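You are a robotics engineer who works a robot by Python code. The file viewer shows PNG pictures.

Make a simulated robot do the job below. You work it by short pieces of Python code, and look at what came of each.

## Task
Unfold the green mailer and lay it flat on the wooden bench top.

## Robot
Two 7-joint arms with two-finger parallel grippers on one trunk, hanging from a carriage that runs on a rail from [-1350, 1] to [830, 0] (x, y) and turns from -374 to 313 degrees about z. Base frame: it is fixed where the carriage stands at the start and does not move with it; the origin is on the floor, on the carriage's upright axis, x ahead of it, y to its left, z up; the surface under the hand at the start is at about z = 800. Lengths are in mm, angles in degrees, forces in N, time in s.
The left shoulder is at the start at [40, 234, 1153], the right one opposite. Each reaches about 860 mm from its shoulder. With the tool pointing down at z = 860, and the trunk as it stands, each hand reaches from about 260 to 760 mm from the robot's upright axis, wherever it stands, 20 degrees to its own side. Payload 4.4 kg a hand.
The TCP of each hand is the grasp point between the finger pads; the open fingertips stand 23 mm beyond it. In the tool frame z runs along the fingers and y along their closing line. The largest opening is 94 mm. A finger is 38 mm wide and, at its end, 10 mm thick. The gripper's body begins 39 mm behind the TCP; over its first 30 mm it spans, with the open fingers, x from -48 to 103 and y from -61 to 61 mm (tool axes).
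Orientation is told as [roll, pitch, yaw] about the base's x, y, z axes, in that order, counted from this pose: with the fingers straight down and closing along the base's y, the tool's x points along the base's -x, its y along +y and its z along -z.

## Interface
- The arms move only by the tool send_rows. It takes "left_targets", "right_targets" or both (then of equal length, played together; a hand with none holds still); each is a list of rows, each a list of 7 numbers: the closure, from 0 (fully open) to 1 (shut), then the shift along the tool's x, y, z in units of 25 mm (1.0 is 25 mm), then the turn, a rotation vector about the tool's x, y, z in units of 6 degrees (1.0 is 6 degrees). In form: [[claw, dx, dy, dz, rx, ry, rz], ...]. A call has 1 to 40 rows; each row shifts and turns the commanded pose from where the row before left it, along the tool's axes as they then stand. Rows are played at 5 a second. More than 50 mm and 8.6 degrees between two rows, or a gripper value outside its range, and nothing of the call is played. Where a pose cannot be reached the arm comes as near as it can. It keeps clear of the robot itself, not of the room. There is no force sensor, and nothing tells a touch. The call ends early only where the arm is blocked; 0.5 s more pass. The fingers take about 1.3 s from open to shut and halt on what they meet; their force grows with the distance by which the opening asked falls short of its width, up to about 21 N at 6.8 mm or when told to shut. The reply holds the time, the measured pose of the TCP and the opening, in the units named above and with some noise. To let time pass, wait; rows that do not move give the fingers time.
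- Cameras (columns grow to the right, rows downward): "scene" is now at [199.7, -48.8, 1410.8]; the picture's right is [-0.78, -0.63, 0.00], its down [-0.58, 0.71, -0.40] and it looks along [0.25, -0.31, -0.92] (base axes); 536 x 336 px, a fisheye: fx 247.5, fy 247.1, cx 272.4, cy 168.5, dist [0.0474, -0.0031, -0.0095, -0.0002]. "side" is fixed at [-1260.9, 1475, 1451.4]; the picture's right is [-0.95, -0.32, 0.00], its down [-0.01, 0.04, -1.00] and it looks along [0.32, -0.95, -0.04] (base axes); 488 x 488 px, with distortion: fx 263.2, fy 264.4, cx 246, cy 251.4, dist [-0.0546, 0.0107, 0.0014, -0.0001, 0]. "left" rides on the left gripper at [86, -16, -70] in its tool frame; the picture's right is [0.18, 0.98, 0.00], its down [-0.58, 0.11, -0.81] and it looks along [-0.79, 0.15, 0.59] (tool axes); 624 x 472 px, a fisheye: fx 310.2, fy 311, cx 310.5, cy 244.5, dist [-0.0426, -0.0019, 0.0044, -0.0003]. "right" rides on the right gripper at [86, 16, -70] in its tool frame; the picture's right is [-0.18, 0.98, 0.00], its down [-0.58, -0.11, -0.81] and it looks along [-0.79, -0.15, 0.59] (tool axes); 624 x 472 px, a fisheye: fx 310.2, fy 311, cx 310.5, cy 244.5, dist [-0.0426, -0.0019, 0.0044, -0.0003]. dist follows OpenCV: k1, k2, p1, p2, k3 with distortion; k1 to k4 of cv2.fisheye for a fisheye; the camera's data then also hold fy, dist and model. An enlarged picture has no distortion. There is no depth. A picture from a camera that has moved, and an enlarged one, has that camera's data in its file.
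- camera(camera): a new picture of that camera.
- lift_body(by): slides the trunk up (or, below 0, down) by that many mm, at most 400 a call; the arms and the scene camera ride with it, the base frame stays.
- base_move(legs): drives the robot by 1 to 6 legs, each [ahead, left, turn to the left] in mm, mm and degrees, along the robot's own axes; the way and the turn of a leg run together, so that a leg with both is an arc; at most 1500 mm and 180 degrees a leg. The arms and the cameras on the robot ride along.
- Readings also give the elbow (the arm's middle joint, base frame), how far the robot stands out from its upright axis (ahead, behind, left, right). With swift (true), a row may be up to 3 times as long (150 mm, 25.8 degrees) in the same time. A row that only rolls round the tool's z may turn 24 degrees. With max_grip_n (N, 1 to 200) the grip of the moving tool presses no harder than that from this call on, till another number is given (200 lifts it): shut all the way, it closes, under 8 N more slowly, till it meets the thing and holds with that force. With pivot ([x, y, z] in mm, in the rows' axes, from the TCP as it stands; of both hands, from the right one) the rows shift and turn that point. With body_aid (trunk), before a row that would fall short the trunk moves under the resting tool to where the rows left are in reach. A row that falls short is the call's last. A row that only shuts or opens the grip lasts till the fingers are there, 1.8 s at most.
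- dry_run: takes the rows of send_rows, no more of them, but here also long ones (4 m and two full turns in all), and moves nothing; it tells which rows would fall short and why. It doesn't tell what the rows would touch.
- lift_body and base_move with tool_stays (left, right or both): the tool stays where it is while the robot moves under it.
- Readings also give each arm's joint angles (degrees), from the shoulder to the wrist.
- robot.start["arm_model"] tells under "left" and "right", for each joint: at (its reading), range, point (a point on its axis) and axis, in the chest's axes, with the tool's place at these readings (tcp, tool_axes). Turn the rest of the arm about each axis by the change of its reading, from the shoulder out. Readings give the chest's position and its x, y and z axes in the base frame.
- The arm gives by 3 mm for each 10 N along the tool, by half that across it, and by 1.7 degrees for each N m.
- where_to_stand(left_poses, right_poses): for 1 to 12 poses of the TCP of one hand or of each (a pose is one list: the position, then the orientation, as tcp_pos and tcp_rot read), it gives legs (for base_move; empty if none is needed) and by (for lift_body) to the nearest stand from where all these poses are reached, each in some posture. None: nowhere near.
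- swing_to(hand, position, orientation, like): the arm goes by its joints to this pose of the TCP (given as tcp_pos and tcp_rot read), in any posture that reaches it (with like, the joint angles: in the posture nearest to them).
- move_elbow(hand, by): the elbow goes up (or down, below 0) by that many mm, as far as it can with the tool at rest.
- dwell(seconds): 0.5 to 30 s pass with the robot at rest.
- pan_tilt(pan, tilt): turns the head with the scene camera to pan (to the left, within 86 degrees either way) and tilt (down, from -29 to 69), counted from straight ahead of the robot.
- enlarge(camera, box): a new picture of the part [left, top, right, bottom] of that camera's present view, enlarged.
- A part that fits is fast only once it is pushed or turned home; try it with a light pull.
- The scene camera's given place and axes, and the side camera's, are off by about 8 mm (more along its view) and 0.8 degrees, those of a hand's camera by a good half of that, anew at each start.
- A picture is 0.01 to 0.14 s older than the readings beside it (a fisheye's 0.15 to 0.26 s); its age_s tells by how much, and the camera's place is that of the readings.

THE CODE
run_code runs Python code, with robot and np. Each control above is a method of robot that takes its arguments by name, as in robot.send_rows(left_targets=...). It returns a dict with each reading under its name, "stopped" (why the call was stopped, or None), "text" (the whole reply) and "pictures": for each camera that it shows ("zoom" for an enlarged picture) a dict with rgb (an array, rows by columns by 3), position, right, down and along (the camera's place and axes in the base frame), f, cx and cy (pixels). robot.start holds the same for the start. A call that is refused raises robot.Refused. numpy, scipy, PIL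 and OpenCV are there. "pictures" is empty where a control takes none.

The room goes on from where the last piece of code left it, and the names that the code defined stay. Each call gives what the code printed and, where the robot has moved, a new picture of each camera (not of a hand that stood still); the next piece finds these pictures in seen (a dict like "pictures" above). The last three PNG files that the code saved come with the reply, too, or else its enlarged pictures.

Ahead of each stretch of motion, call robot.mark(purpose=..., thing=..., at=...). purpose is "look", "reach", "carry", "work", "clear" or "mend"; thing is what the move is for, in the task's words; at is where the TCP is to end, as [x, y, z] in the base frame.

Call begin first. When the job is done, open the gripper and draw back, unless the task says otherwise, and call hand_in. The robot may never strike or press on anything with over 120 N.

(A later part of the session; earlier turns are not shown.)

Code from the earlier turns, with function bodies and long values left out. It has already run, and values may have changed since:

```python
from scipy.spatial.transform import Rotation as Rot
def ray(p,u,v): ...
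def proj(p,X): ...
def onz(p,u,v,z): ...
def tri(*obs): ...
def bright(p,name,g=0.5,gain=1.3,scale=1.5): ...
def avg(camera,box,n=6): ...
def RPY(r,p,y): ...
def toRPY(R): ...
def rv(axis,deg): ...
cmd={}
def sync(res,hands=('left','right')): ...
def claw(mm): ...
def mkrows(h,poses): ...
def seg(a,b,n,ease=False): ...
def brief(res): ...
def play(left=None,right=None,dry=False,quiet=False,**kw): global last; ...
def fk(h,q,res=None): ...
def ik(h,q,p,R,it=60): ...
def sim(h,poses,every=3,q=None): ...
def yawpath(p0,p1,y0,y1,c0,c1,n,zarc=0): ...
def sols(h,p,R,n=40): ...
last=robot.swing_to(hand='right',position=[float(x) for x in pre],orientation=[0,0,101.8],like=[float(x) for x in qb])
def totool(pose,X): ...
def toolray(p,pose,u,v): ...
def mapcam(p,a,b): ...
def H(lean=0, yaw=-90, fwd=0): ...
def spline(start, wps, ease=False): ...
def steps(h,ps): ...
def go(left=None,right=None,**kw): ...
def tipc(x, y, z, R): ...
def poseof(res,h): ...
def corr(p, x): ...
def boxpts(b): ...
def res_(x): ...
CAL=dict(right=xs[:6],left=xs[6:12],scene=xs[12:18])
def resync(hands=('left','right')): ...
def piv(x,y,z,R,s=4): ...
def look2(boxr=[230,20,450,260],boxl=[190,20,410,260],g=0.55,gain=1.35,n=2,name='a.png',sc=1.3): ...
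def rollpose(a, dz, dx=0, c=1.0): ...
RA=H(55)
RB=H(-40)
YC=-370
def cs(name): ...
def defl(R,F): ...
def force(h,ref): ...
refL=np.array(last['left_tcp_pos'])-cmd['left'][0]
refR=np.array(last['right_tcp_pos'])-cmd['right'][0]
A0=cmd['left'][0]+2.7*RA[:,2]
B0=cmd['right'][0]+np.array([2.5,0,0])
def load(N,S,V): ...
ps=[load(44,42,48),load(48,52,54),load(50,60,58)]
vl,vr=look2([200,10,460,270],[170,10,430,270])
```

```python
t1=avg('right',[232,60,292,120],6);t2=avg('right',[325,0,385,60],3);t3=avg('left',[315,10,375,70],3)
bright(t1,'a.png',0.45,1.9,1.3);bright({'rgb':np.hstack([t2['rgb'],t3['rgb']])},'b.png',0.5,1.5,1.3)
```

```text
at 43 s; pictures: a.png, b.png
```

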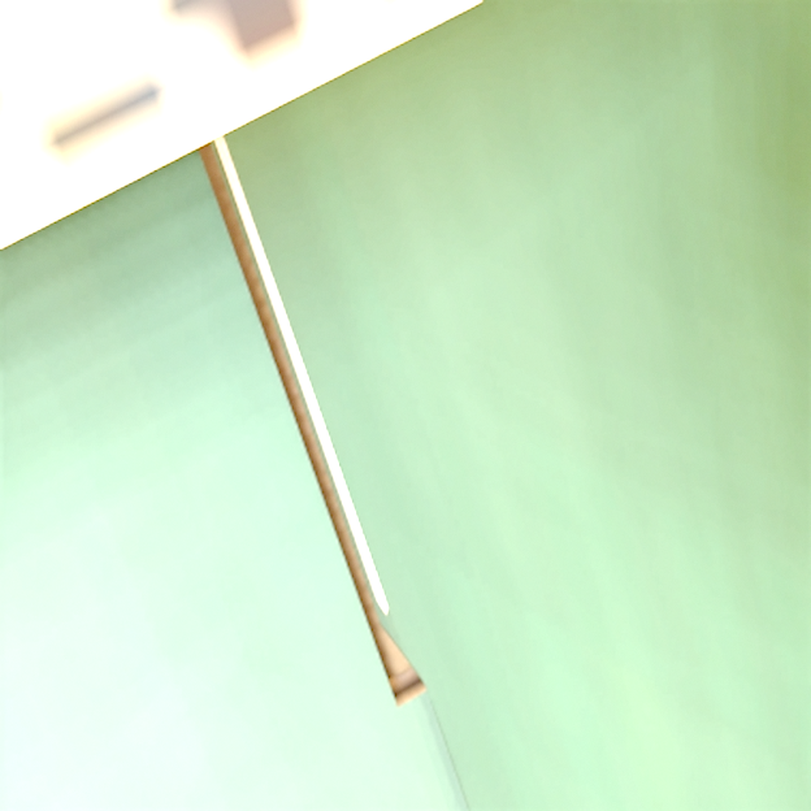

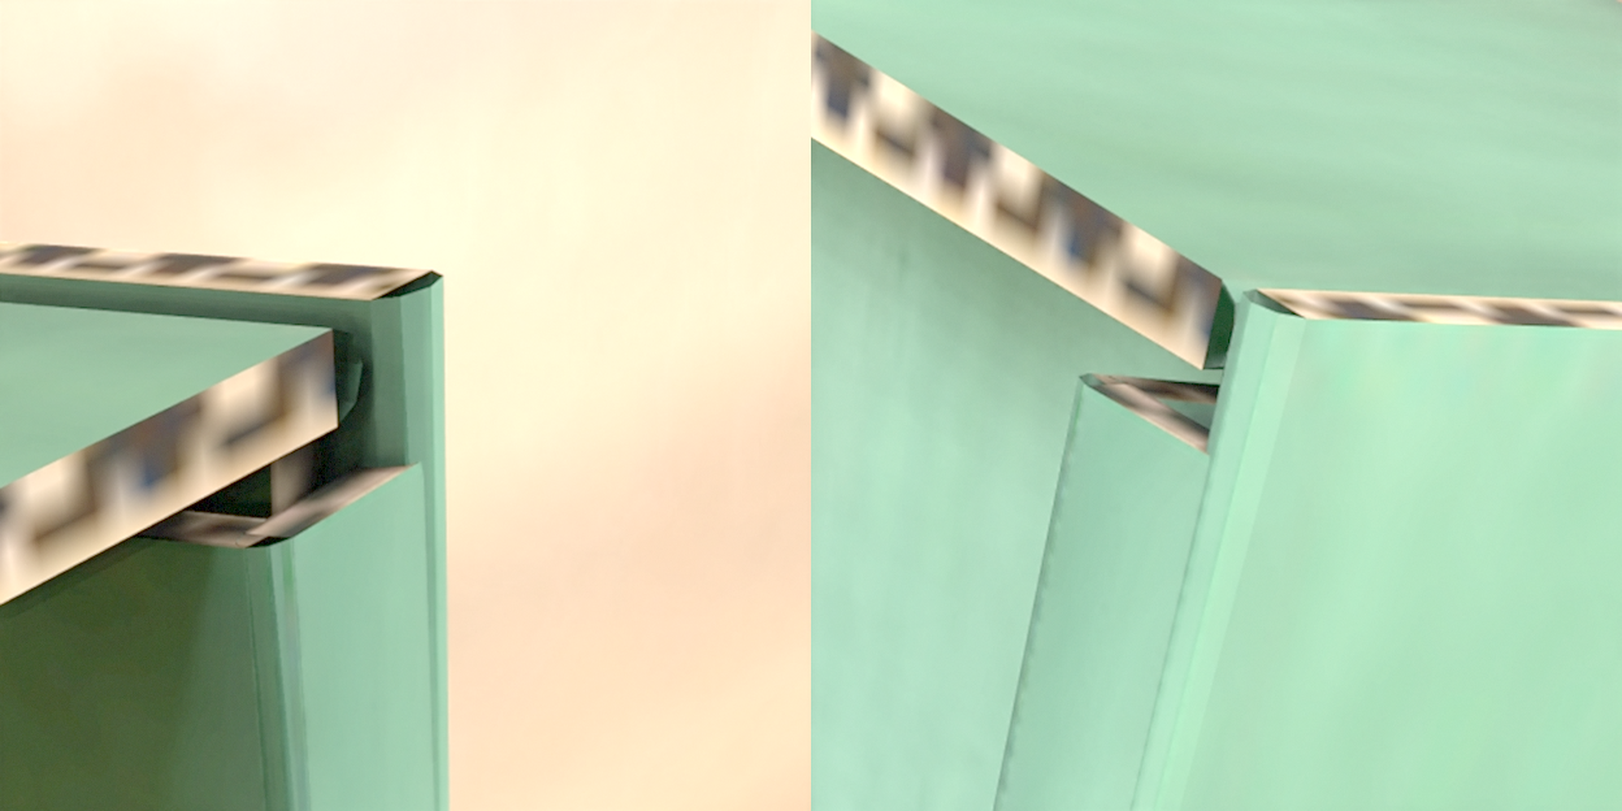

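```python
t4=avg('right',[246,88,270,114],8);bright(t4,'a.png',0.7,1.9,1.3)
t5=avg('right',[255,150,300,200],8);bright(t5,'b.png',0.5,2.2,1.3)
t1c=corr(t1,CAL['right']);t2c=corr(t2,CAL['right']);t3c=corr(t3,CAL['left'])
np.set_printoptions(precision=2)
print('slot corner in/out',onz(t1c,397/1.3,705/1.3,805.7),onz(t1c,425/1.3,691/1.3,805.7),'slot edge',onz(t1c,201/1.3,148/1.3,805.7))
def ony(p,u,v,y):
    o,d=ray(p,u,v);return o+d*(y-o[1])/d[1]
def onx(p,u,v,x):
    o,d=ray(p,u,v);return o+d*(x-o[0])/d[0]
print(tri((t2c,433/1.3,272/1.3),(t3c,(1253-811)/1.3,290/1.3)))
print('strip top inner',tri((t2c,290/1.3,537/1.3),(t3c,(1085-811)/1.3,385/1.3)))
print('strip top outer',tri((t2c,420/1.3,465/1.3),(t3c,(1210-811)/1.3,455/1.3)))
print([ony(t2c,u/1.3,v/1.3,-311) for u,v in [(290,537),(420,465),(248,534),(375,470)]])
print([ony(t2c,u/1.3,v/1.3,-306.5) for u,v in [(372,299),(433,272)]], 'front wall top',[onz(t2c,u/1.3,v/1.3,872) for u,v in [(332,329),(337,428),(0,490)]])
np.set_printoptions(precision=1)
print(t4['rgb'][200:420:40,250:380:12].astype(int)[:,:,:].tolist()[2])
```

```text
slot corner in/out [ 585.55 -353.69  805.7 ] [ 587.19 -353.79  805.7 ] slot edge [ 585.67 -329.07  805.7 ]
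(array([ 595.57, -303.84,  873.14]), array([0.55, 0.55]))
strip top inner (array([ 588.75, -308.44,  873.37]), array([0.55, 0.55]))
strip top outer (array([ 595.11, -308.45,  872.83]), array([0.44, 0.44]))
[array([ 596.09, -311.  ,  864.97]), array([ 602.96, -311.  ,  864.74]), array([ 595.82, -311.  ,  862.99]), array([ 602.1 , -311.  ,  863.23])]
[array([ 603.42, -306.5 ,  862.02]), array([ 606.21, -306.5 ,  862.34])] front wall top [array([ 592.12, -303.76,  872.  ]), array([ 592.12, -306.22,  872.  ]), array([ 578.53, -303.64,  872.  ])]
[[38, 59, 44], [39, 59, 44], [35, 25, 14], [137, 131, 122], [32, 48, 33], [31, 49, 34], [30, 48, 32], [30, 48, 32], [32, 49, 33], [33, 50, 33], [33, 51, 34]]
at 43 s; pictures: a.png, b.png
```

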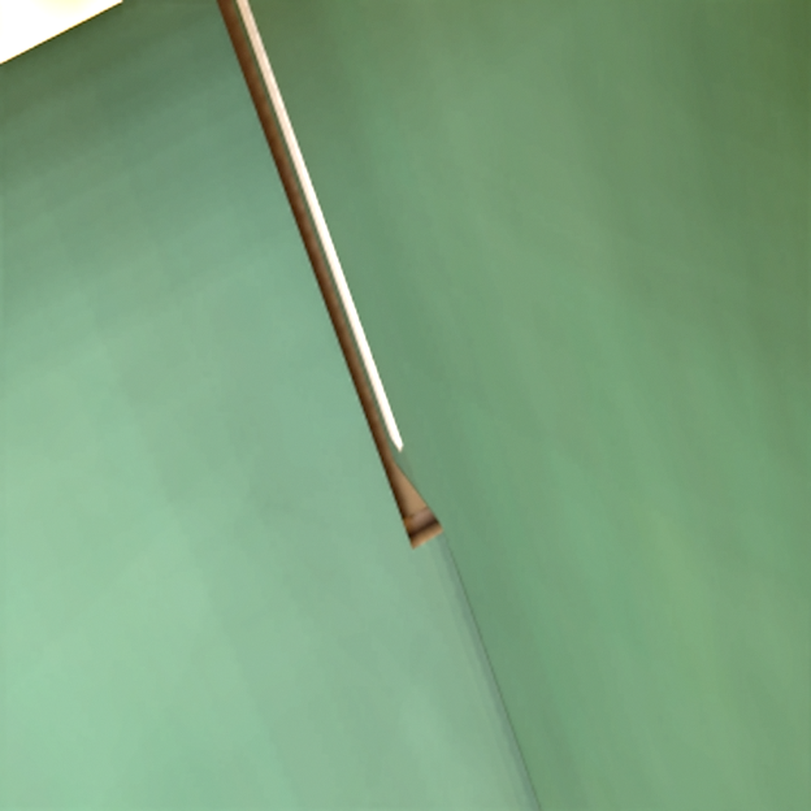

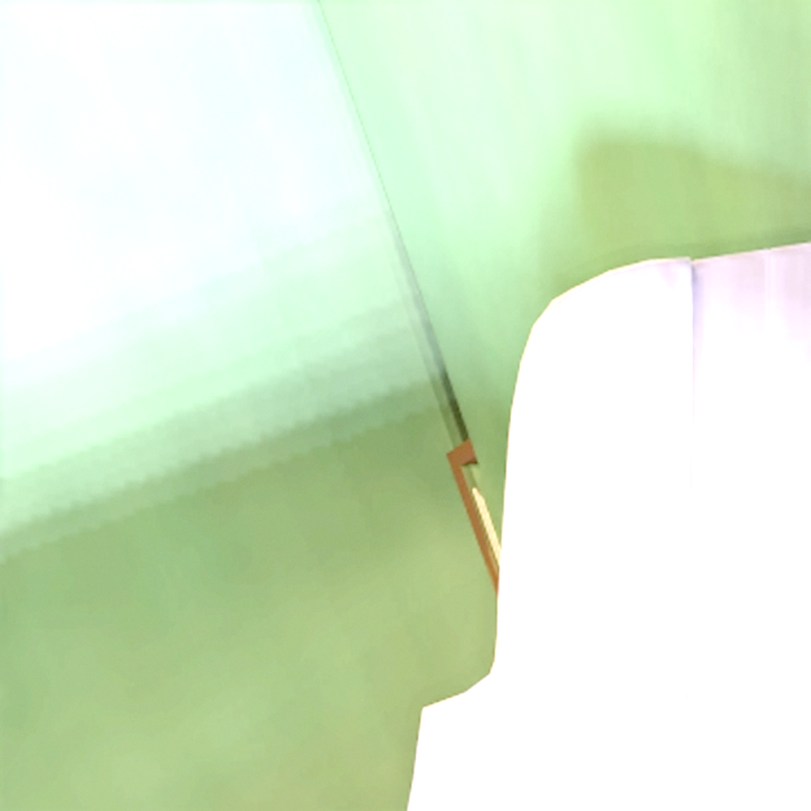

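```python
ps=[load(58,62,68),load(65,68,78),load(70,76,84),load(71,84,86)]
play(left=[p[0] for p in ps],right=[p[1] for p in ps])
print('F left',force('left',refL*0),'F right',force('right',refR*0))
t1=avg('right',[232,60,292,120],3);t2=avg('right',[315,0,375,60],2);t3=avg('left',[315,10,375,70],2)
bright(t1,'a.png',0.6,1.9,1.);bright({'rgb':np.hstack([t2['rgb'],t3['rgb']])},'b.png',0.5,1.5,1.3)
```

```text
time: 44.2
left_tcp_pos: [612.1, -372.8, 890.5]
left_tcp_rot: [-56.2, -0.3, -90.2]
left_opening: 12.2
left_joint angles: [49.7, 54.5, -88.1, 114.0, 105.8, -28.9, 27.0]
left_elbow: [1002.3, -211.0, 1098.6]
right_tcp_pos: [563.8, -371.2, 872.0]
right_tcp_rot: [37.5, 0.0, -90.5]
right_opening: 0.0
right_joint angles: [46.3, 21.5, -82.5, 107.5, 53.0, -55.3, 82.9]
right_elbow: [143.6, -311.0, 1008.0]
left joints allow a turn about the tool's z of: [200.0, -190.0]
right joints allow a turn about the tool's z of: [130.0, -360.0]
trunk travel left (down, up): [-551.0, 219.0]
robot x, y, heading: [478.4, -1.3, -88.5]
stands out: [438.0, 94.0, 590.0, 406.0]
chest position: [477.8, -0.2, 1253.5]
chest axes: [[0.0261, -0.9997, 0.0002], [0.9997, 0.0261, 0.0001], [-0.0001, 0.0002, 1.0]]
head pan, tilt: [9.9, 61.9]
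stopped in row 3 (left hand): the arm was blocked; the commanded pose is now the measured one
t 44.2 stopped stopped in row 3 (left hand): the arm was blocked; the commanded pose is now the measured one
left [612.1, -372.8, 890.5] [-56.2, -0.3, -90.2] open 12.2 err [15.5 -2.8 26.5] [-0.3  1.2 -0.2] elbow [1002.3, -211.0, 1098.6] q [49.7, 54.5, -88.1, 114.0, 105.8, -28.9, 27.0]
right [563.8, -371.2, 872.0] [37.5, 0.0, -90.5] open 0.0 err [-11.8  -1.2 -12.5] [ 0.   2.5 -0.5] elbow [143.6, -311.0, 1008.0] q [46.3, 21.5, -82.5, 107.5, 53.0, -55.3, 82.9]
F left [ -26.6   18.7 -125.7] F right [84.1  8.  76. ]
at 45 s; pictures: scene, right, side, a.png, b.png
```

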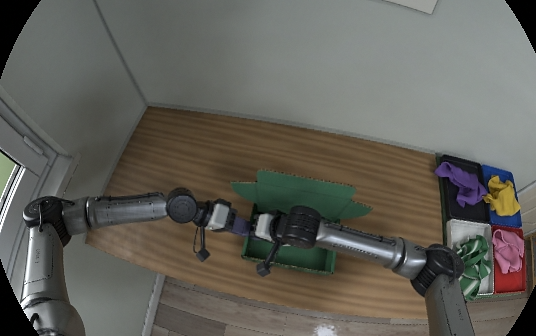

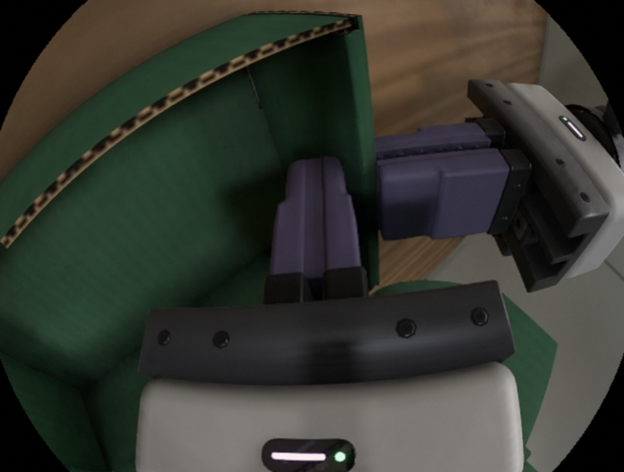

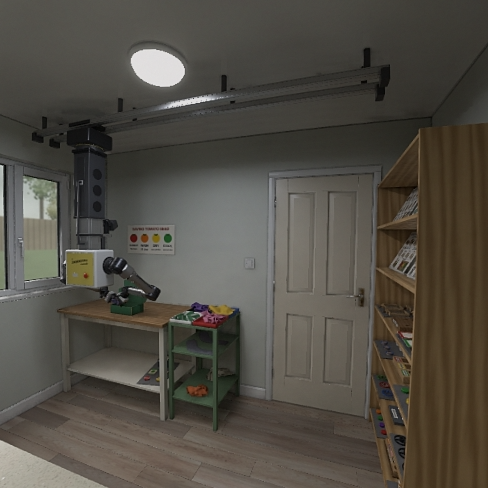

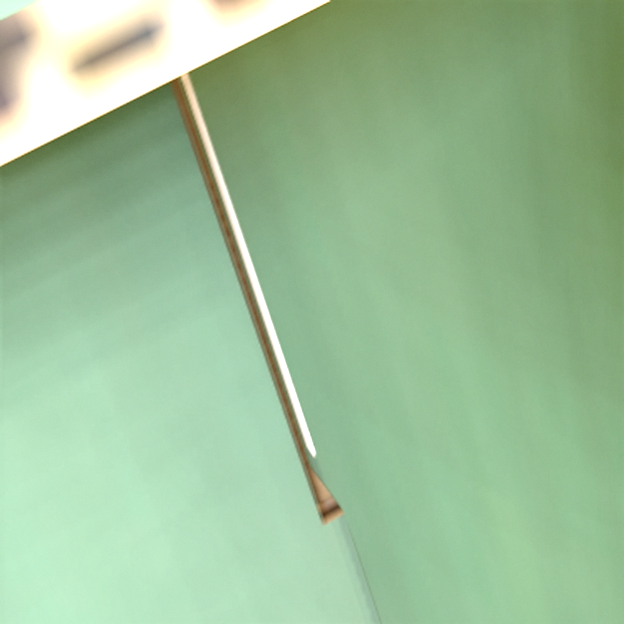

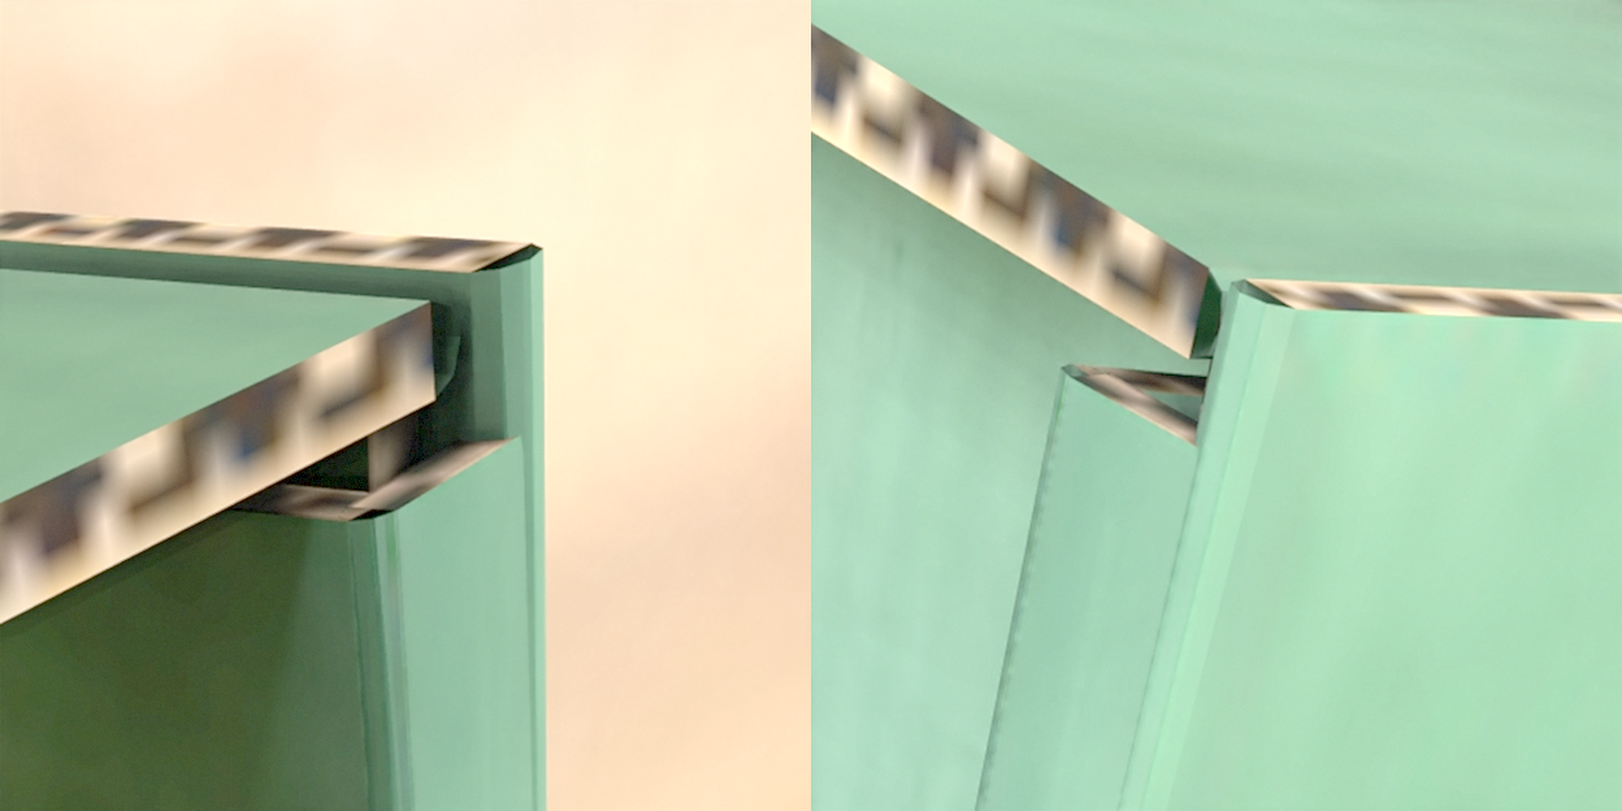

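```python
resync();cmd['left'][2]=claw(12)
lf=seg(cmd['left'],[cmd['left'][0]+np.array([6,0,3.]),cmd['left'][1],claw(12)],2)
rt=seg(cmd['right'],[cmd['right'][0]+np.array([-7,0,0.]),cmd['right'][1],1.],2)
robot.mark(purpose="clear",thing="mailer's left side wall",at=[float(x) for x in rt[-1][0]])
play(left=lf,right=rt)
u1=avg('right',[245,60,305,120],3);u2=avg('right',[335,0,395,60],2);u3=avg('left',[305,10,365,70],2)
bright(u1,'a.png',0.6,1.9,1.);bright({'rgb':np.hstack([u2['rgb'],u3['rgb']])},'b.png',0.5,1.5,1.3)
```

```text
t 45.5 stopped None
left [616.7, -370.2, 887.3] [-55.7, 0.0, -90.2] open 12.3 err [-1.4  2.6 -6.2] [ 0.3 -0.5  0. ] elbow [1007.3, -210.6, 1095.6] q [49.4, 55.1, -88.0, 114.0, 105.9, -29.1, 26.4]
right [559.2, -371.0, 873.2] [37.8, 0.1, -90.3] open 0.0 err [2.4 0.2 1.2] [ 0.1 -0.3  0.2] elbow [137.1, -308.4, 1008.1] q [46.1, 22.5, -82.3, 108.1, 53.2, -54.7, 82.4]
at 46 s; pictures: scene, right, left, side, a.png, b.png
```

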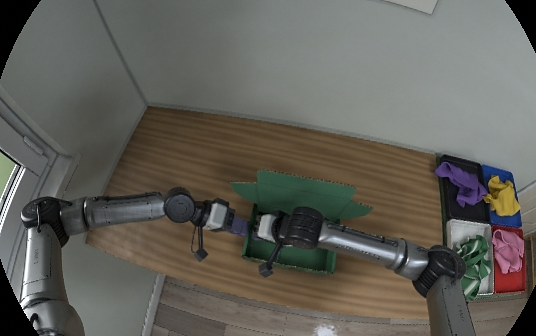

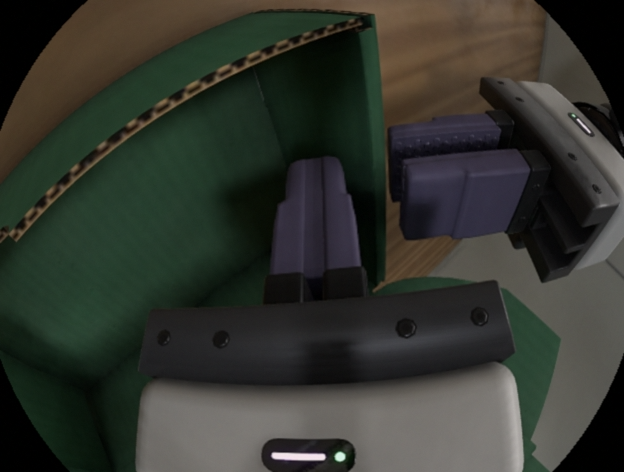

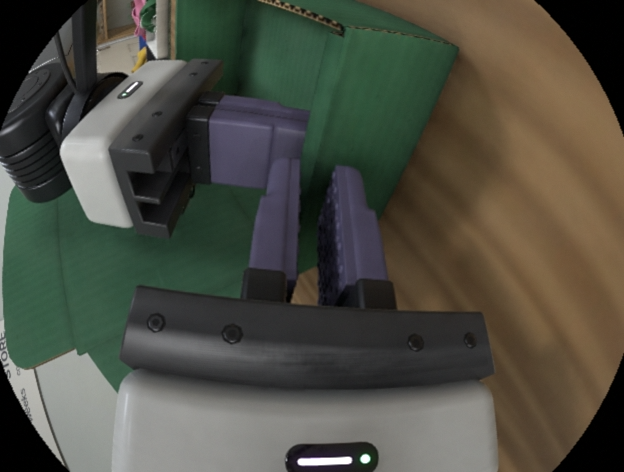

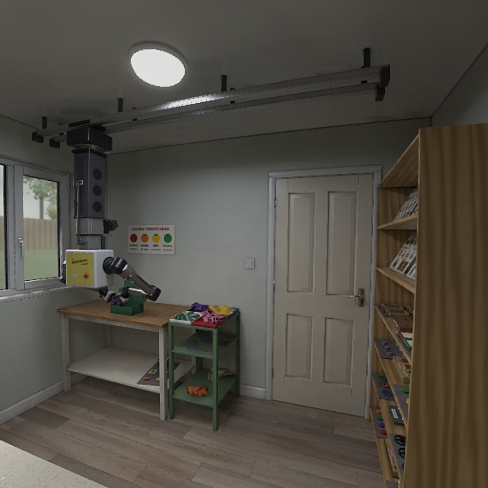

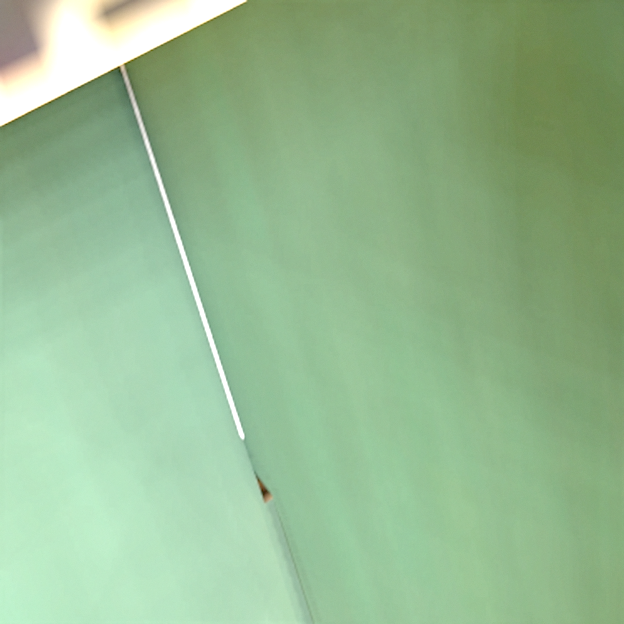

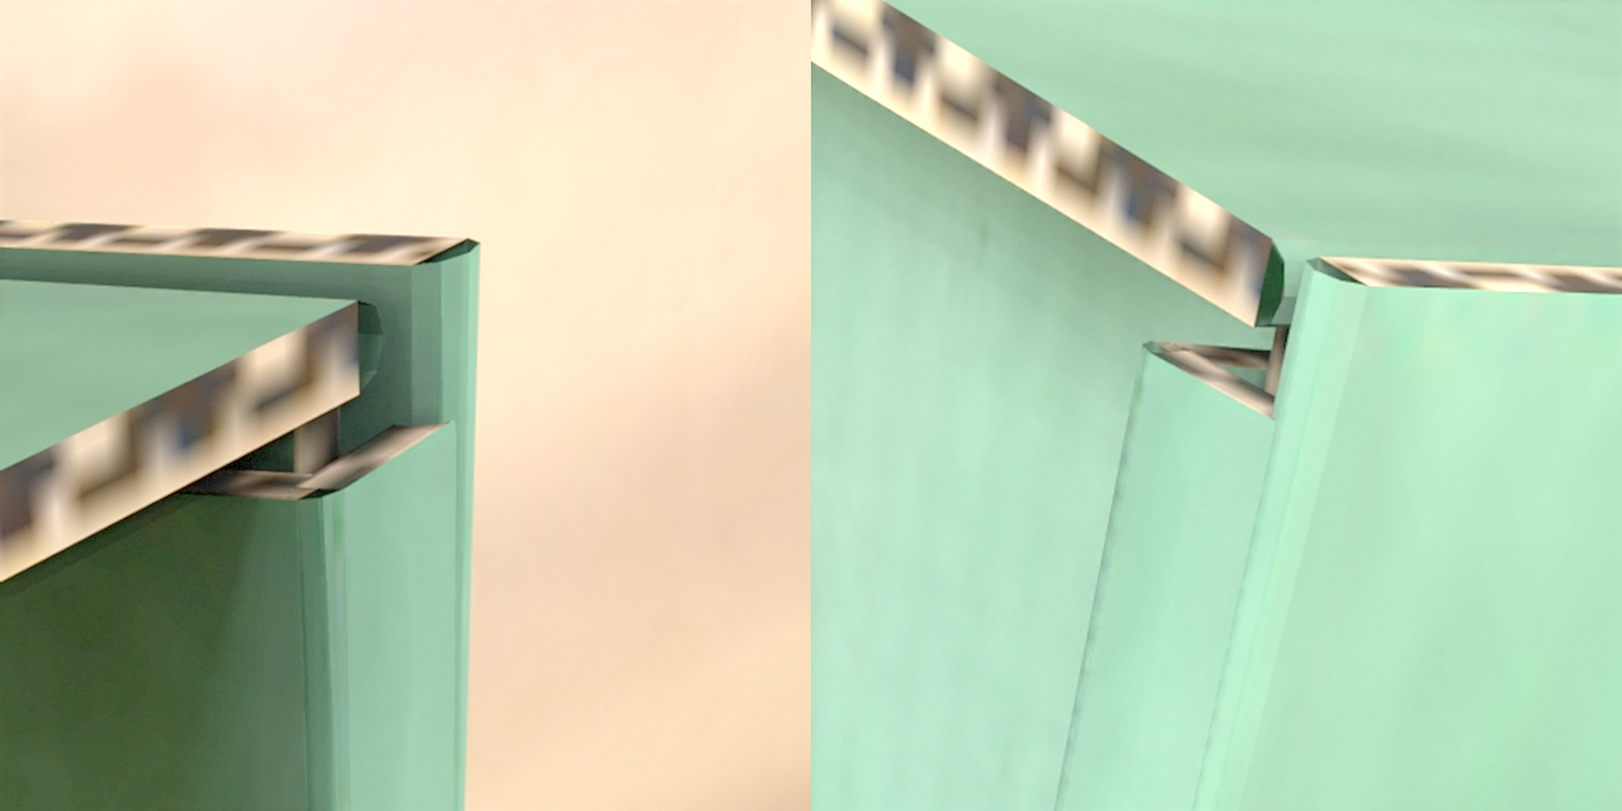

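```python
u4=avg('right',[254,90,278,116],8);bright(u4,'a.png',0.7,1.9,1.3)
u5=avg('left',[225,20,265,100],6);bright(u5,'b.png',0.55,1.9,1.3)
u2c=corr(u2,CAL['right']);u3c=corr(u3,CAL['left'])
np.set_printoptions(precision=2)
print('outer',tri((u2c,470/1.3,239/1.3),(u3c,(1317-811)/1.3,258/1.3)))
print('strip top inner',tri((u2c,336/1.3,490/1.3),(u3c,(1146-811)/1.3,352/1.3)))
print('strip top outer',tri((u2c,448/1.3,423/1.3),(u3c,(1275-811)/1.3,419/1.3)))
print('front wall end top',tri((u2c,357/1.3,301/1.3),(u3c,(1272-811)/1.3,237/1.3)),tri((u2c,360/1.3,393/1.3),(u3c,(1256-811)/1.3,326/1.3)))
print('ear top inner edge',tri((u2c,293/1.3,450/1.3),(u3c,(1271-811)/1.3,352/1.3)))
print(u2c['position'],u3c['position'])
np.set_printoptions(precision=1)
```

```text
outer (array([ 594.52, -303.19,  872.41]), array([0.01, 0.01]))
strip top inner (array([ 587.47, -307.82,  872.97]), array([0.02, 0.02]))
strip top outer (array([ 593.9 , -307.82,  872.08]), array([0.09, 0.09]))
front wall end top (array([ 590.56, -303.73,  871.01]), array([0.01, 0.01])) (array([ 590.68, -306.16,  870.97]), array([0.06, 0.06]))
ear top inner edge (array([ 589.37, -307.38,  868.87]), array([0.18, 0.18]))
[ 524.53 -283.46  936.65] [ 667.76 -284.25  940.13]
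at 46 s; pictures: a.png, b.png
```

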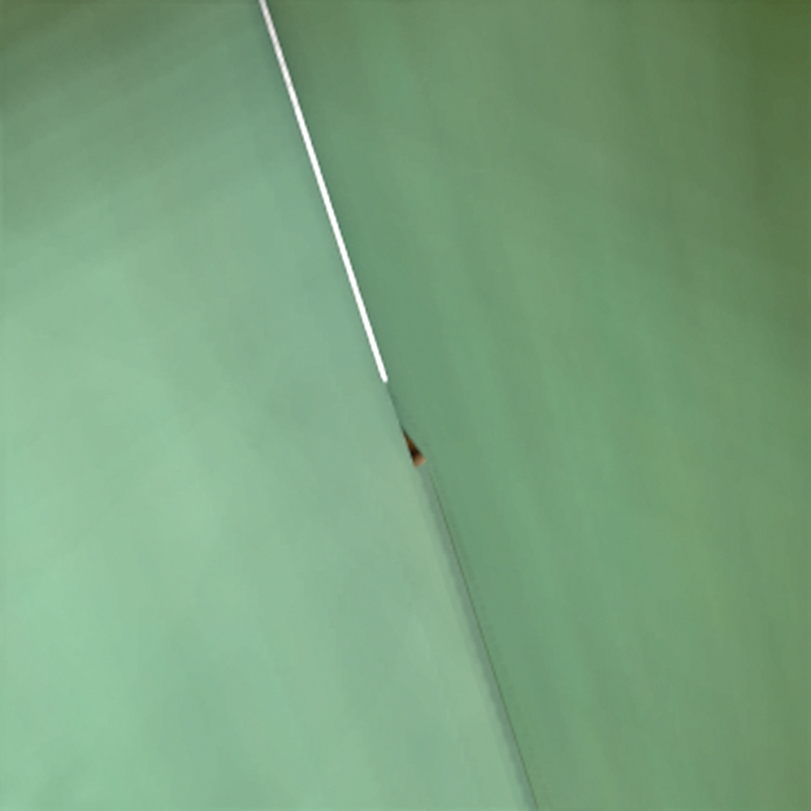

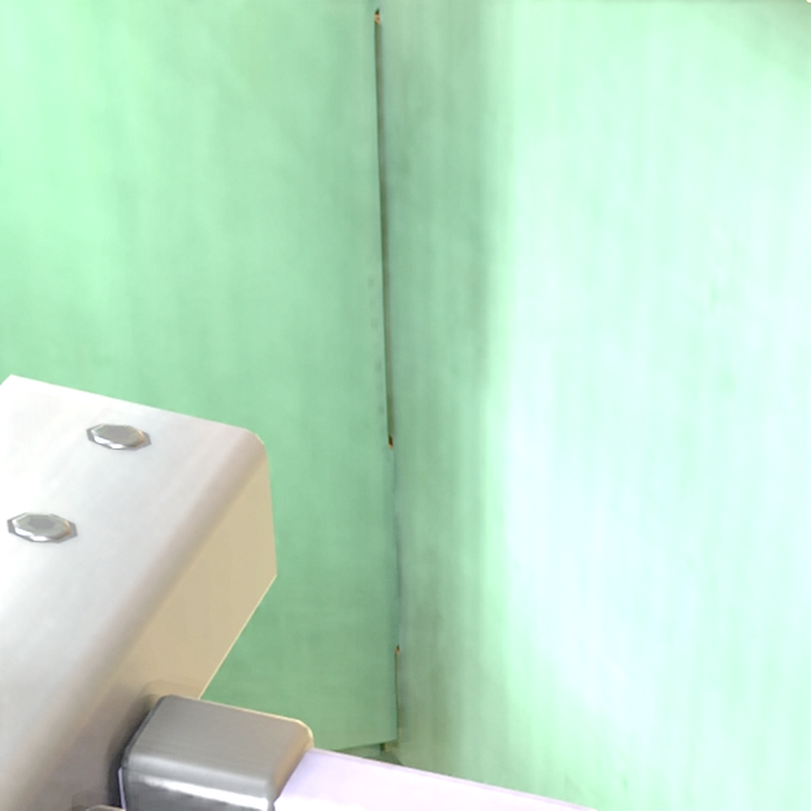

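```python
RRc=cs('right')
e1=onz(RRc,374.5,14,872.2);e2=onz(RRc,386,160,872.2);e3=onz(RRc,385.5,281,872.2);print(e1,e2,e3)
xo=595.0+(e2[0]-e1[0])*(-370+303)/(e2[1]-e1[1]) if False else 595.0+(e3[0]-e1[0])*(-370-e1[1])/(e3[1]-e1[1])
print('outer face',xo)
resync()
RA=H(66);RB=H(-38)
up=np.array([-np.cos(np.radians(66)),0,np.sin(np.radians(66))])
A0=tipc(xo-0.5,YC,871.0,RA)+4*up
B0=tipc(xo-9.5-7.2,YC,872.5-10.5-5.6,RB)
print(A0,B0,cmd['left'][0],cmd['right'][0])
def load(N,S,V,xa=0,xb=0): return [A0+defl(RA,[-N,0,-V])+[xa,0,0],RA,1.],[B0+defl(RB,[N,0,S])+[xb,0,0],RB,1.]
pre_=[A0-5*RA[:,2]+up*1,RA,1.]
lf=seg(cmd['left'],pre_,3)
rt=seg(cmd['right'],[B0+[-2,0,0],RB,1.],3)
ps=[load(0,0,0),load(14,0,8,-1,1),load(28,4,18,-2,2),load(40,10,28,-2,2),load(46,20,36,-2,2)]
robot.mark(purpose="work",thing="mailer's left inner wall",at=[float(x) for x in ps[-1][1][0]])
play(left=lf+[p[0] for p in ps],right=rt+[p[1] for p in ps])
Z=np.zeros(3)
print('F left',force('left',Z),'F right',force('right',Z))
vl,vr=look2([200,10,460,270],[170,10,430,270])
```

```text
[ 595.1 -303.4  872.2] [ 595.2 -362.3  872.2] [ 595.6 -461.5  872.2]
outer face 595.224466753468
[ 614.1 -370.   884. ] [ 564.4 -370.   874.5] [ 616.7 -370.2  887.3] [ 559.2 -371.   873.2]
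t 47.4 stopped None
left [611.4, -371.9, 882.8] [-66.1, 0.0, -90.0] open 0.2 err [13.9 -1.9  7.9] [-0.   0.1  0. ] elbow [1001.4, -184.1, 1064.6] q [38.5, 53.5, -77.4, 109.6, 123.1, -31.5, 6.4]
right [566.2, -372.0, 874.8] [36.7, -0.2, -90.6] open 0.0 err [-8.8 -2.  -1.7] [-0.2  1.3 -0.6] elbow [147.0, -315.0, 1006.6] q [46.4, 21.2, -82.3, 107.5, 52.8, -56.5, 83.2]
F left [-44.1  12.7 -31. ] F right [51.2 13.5 21.8]
at 47 s; pictures: scene, right, left, side, a.png
```

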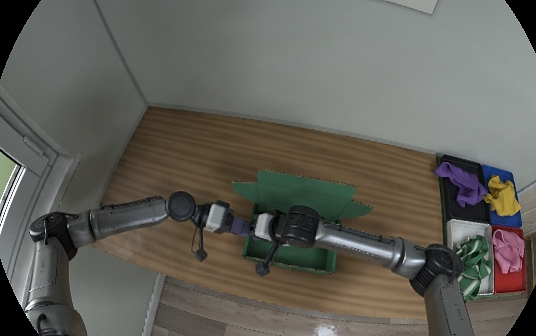

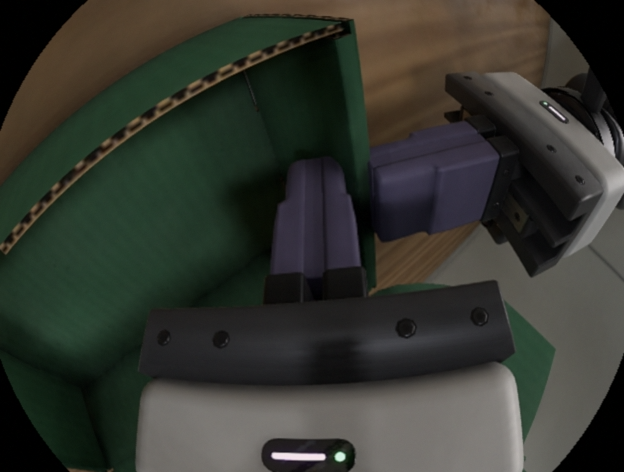

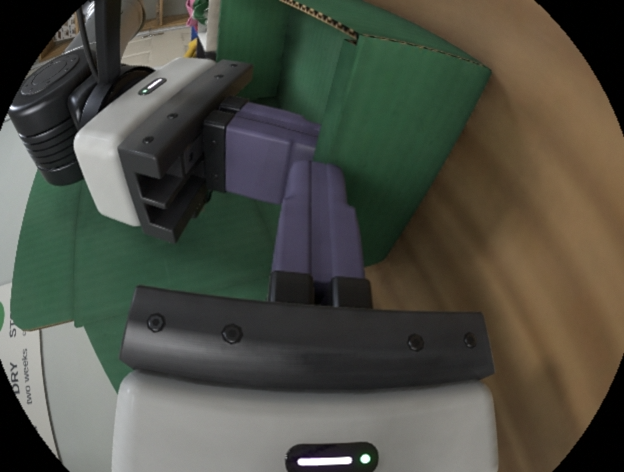

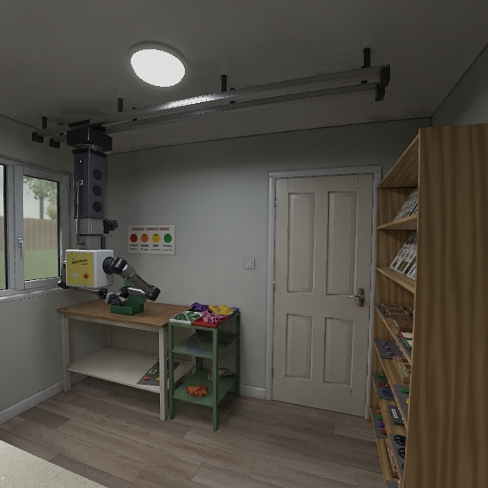

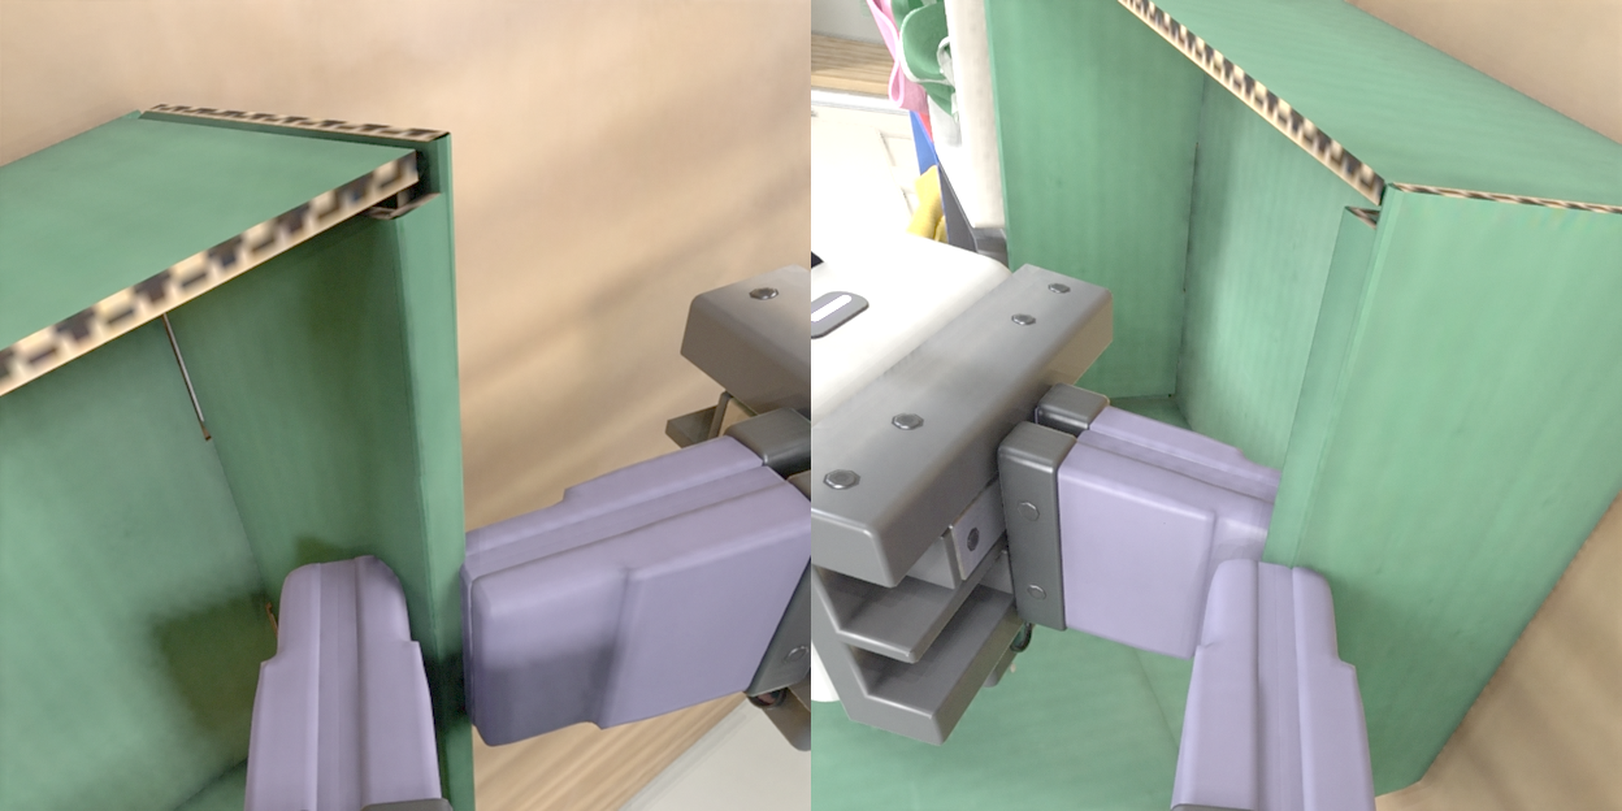

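```python
ps=[load(46,32,42,-2,2),load(46,43,47,-2,2),load(46,53,49,-2,2),load(46,62,49,-2,2)]
play(left=[p[0] for p in ps],right=[p[1] for p in ps])
print('F left',force('left',Z),'F right',force('right',Z))
t1=avg('right',[232,60,292,120],3);t2=avg('right',[310,0,370,60],2);t3=avg('left',[325,15,385,75],2)
bright(t1,'a.png',0.6,1.9,1.);bright({'rgb':np.hstack([t2['rgb'],t3['rgb']])},'b.png',0.5,1.5,1.3)
```

```text
t 48.7 stopped None
left [606.9, -374.6, 884.1] [-66.5, -0.1, -89.8] open 0.2 err [10.  -4.6 11.6] [-0.1  0.5  0.2] elbow [1002.0, -186.9, 1063.5] q [38.1, 53.0, -77.0, 109.3, 123.4, -31.3, 5.9]
right [562.6, -374.1, 876.4] [35.4, -0.3, -90.6] open 0.0 err [ -9.7  -4.1 -10.6] [-0.3  2.6 -0.6] elbow [145.5, -314.8, 1011.1] q [46.9, 21.3, -82.2, 108.1, 52.7, -58.1, 83.9]
F left [-24.6  30.8 -59. ] F right [70.6 27.2 62.3]
at 49 s; pictures: scene, right, left, side, a.png, b.png
```

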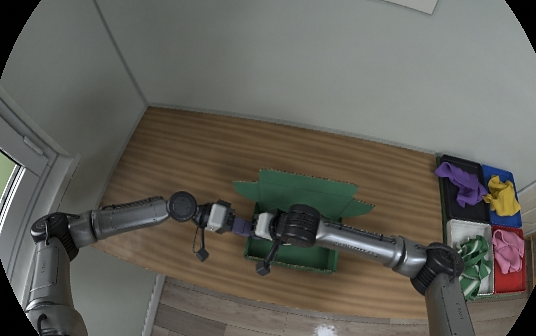

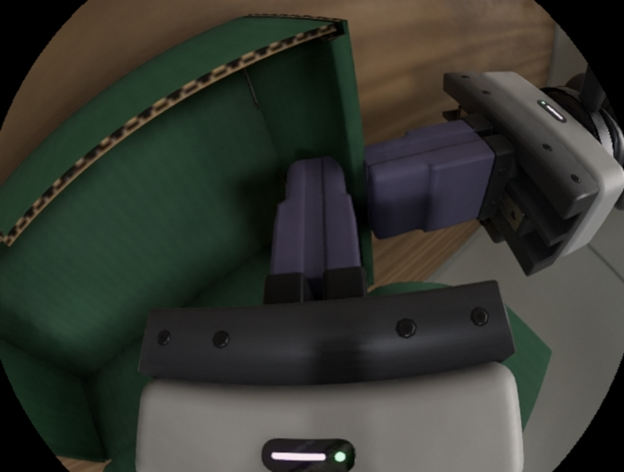

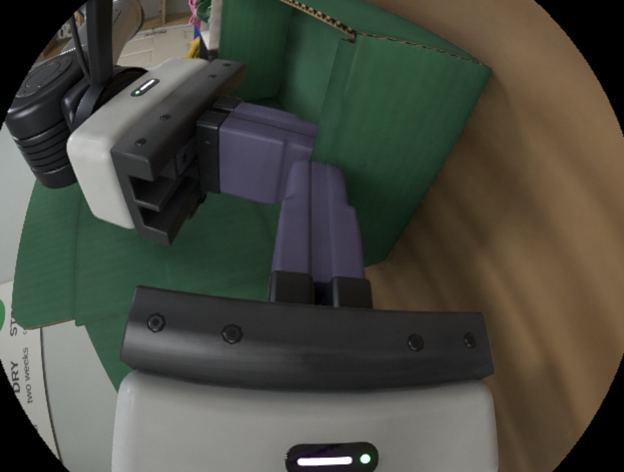

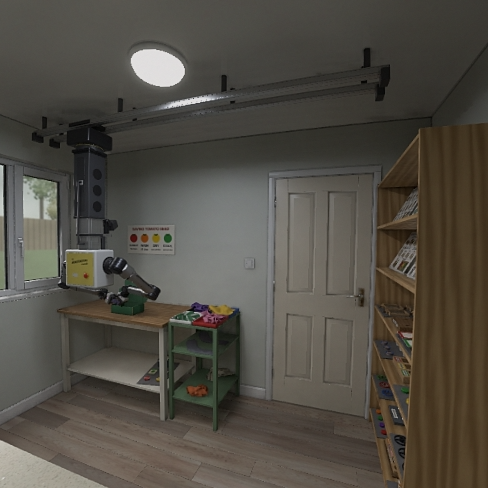

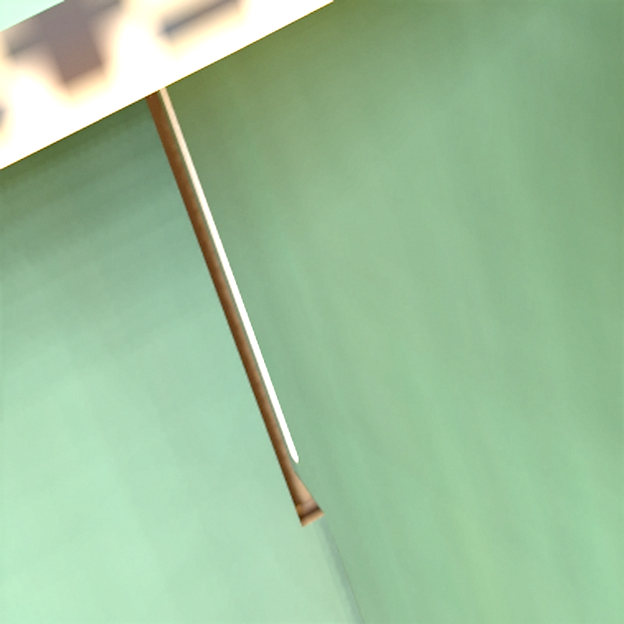

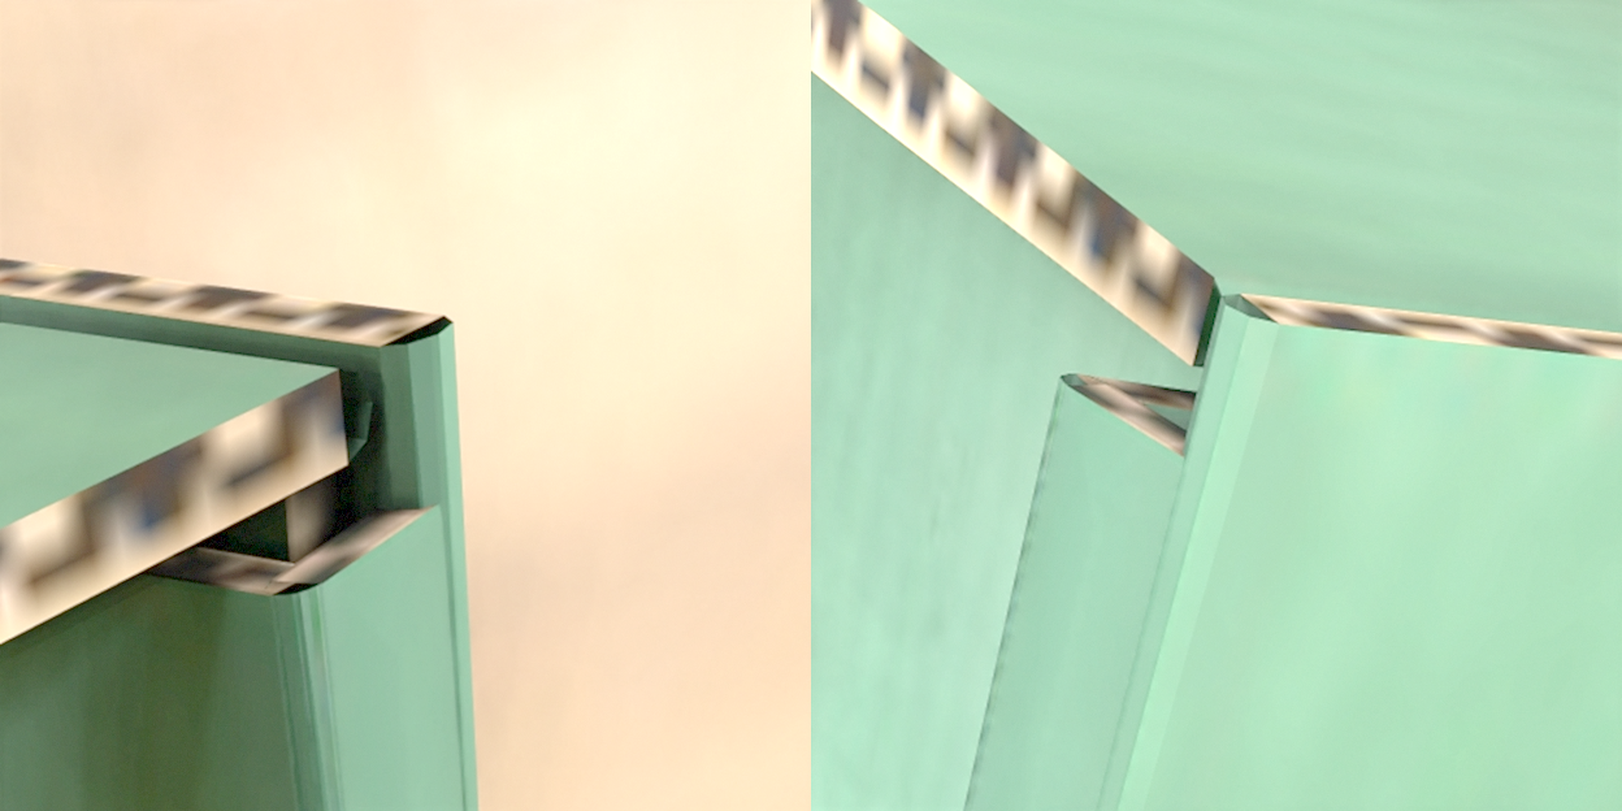

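```python
t2c=corr(t2,CAL['right']);t3c=corr(t3,CAL['left'])
np.set_printoptions(precision=2)
o_=tri((t2c,444/1.3,317/1.3),(t3c,(1240-811)/1.3,294/1.3));si=tri((t2c,317/1.3,585/1.3),(t3c,(1065-811)/1.3,384/1.3));so=tri((t2c,434/1.3,507/1.3),(t3c,(1186-811)/1.3,459/1.3))
print(o_,si,so,np.degrees(np.arctan2(si[0][2]-so[0][2],so[0][0]-si[0][0])))
print('front wall end top',tri((t2c,340/1.3,370/1.3),(t3c,(1214-811)/1.3,277/1.3)),tri((t2c,348/1.3,464/1.3),(t3c,(1195-811)/1.3,365/1.3)))
np.set_printoptions(precision=1)
def jac(h,q):
    q=np.array(q,float);_,p0,Q=fk(h,q);J=np.zeros((6,7))
    for i in range(7):
        qq=q.copy();qq[i]+=0.05;_,p1,Q1=fk(h,qq);J[:,i]=np.r_[(p1-p0)/1000,Rot.from_matrix(Q1@Q.T).as_rotvec()]/np.radians(0.05)
    return J
np.set_printoptions(precision=2)
for h in ('left','right'): print(jac(h,last[h+'_joint angles']))
np.set_printoptions(precision=1)
sd=avg('side',[95,280,165,330],2);bright(sd,'a.png',0.7,1.2,1.6)
```

```text
(array([ 588.27, -306.89,  872.53]), array([0.1, 0.1])) (array([ 581.26, -311.57,  873.98]), array([0.22, 0.22])) (array([ 587.56, -311.62,  872.39]), array([0.16, 0.16])) 14.183724807881104
front wall end top (array([ 584.88, -307.33,  871.41]), array([0.13, 0.13])) (array([ 584.96, -309.74,  871.3 ]), array([0.12, 0.12]))
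[[ 0.01  0.5   0.03 -0.25 -0.03 -0.01  0.  ]
 [-0.37 -0.06 -0.35  0.26  0.01 -0.16 -0.  ]
 [ 0.34 -0.09  0.31  0.28  0.08  0.02 -0.  ]
 [-1.    0.02 -0.81 -0.15  0.8  -0.4   0.92]
 [-0.03 -0.79  0.35  0.65  0.52  0.1   0.  ]
 [-0.    0.62  0.47 -0.74  0.29  0.91  0.4 ]]
[[ 0.01 -0.5   0.05  0.13  0.01  0.13 -0.  ]
 [-0.38 -0.24 -0.33  0.3   0.14 -0.02  0.  ]
 [ 0.33 -0.21  0.33  0.27  0.01  0.09 -0.  ]
 [-1.   -0.02 -0.34 -0.11  0.99 -0.1   0.58]
 [-0.03  0.68 -0.69 -0.64 -0.1  -0.99 -0.01]
 [-0.   -0.73 -0.64  0.76  0.06 -0.06 -0.81]]
at 49 s; pictures: a.png
```

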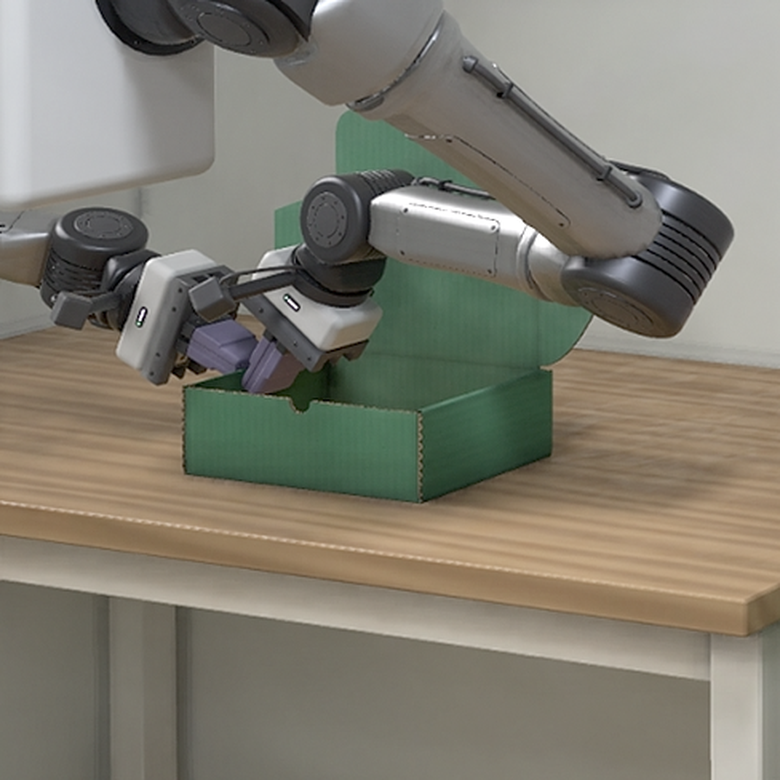

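```python
last=robot.dwell(seconds=3);brief(last)
t1=avg('right',[232,60,292,120],3);t2=avg('right',[310,0,370,60],2);t3=avg('left',[325,15,385,75],2)
bright(t1,'a.png',0.6,1.9,1.);bright({'rgb':np.hstack([t2['rgb'],t3['rgb']])},'b.png',0.5,1.5,1.3)
```

```text
t 51.7 stopped None
left [606.8, -374.6, 883.9] [-66.6, -0.1, -89.9] open 0.2 err [ 9.9 -4.6 11.4] [-0.1  0.6  0.1] elbow [996.7, -186.1, 1059.4] q [38.0, 53.0, -76.8, 109.2, 123.5, -31.4, 5.6]
right [562.3, -374.1, 876.8] [35.4, -0.3, -90.6] open 0.0 err [-10.   -4.1 -10.2] [-0.3  2.6 -0.6] elbow [145.5, -314.8, 1011.1] q [47.0, 21.4, -82.2, 108.2, 52.7, -58.1, 83.9]
at 52 s; pictures: scene, side, a.png, b.png
```

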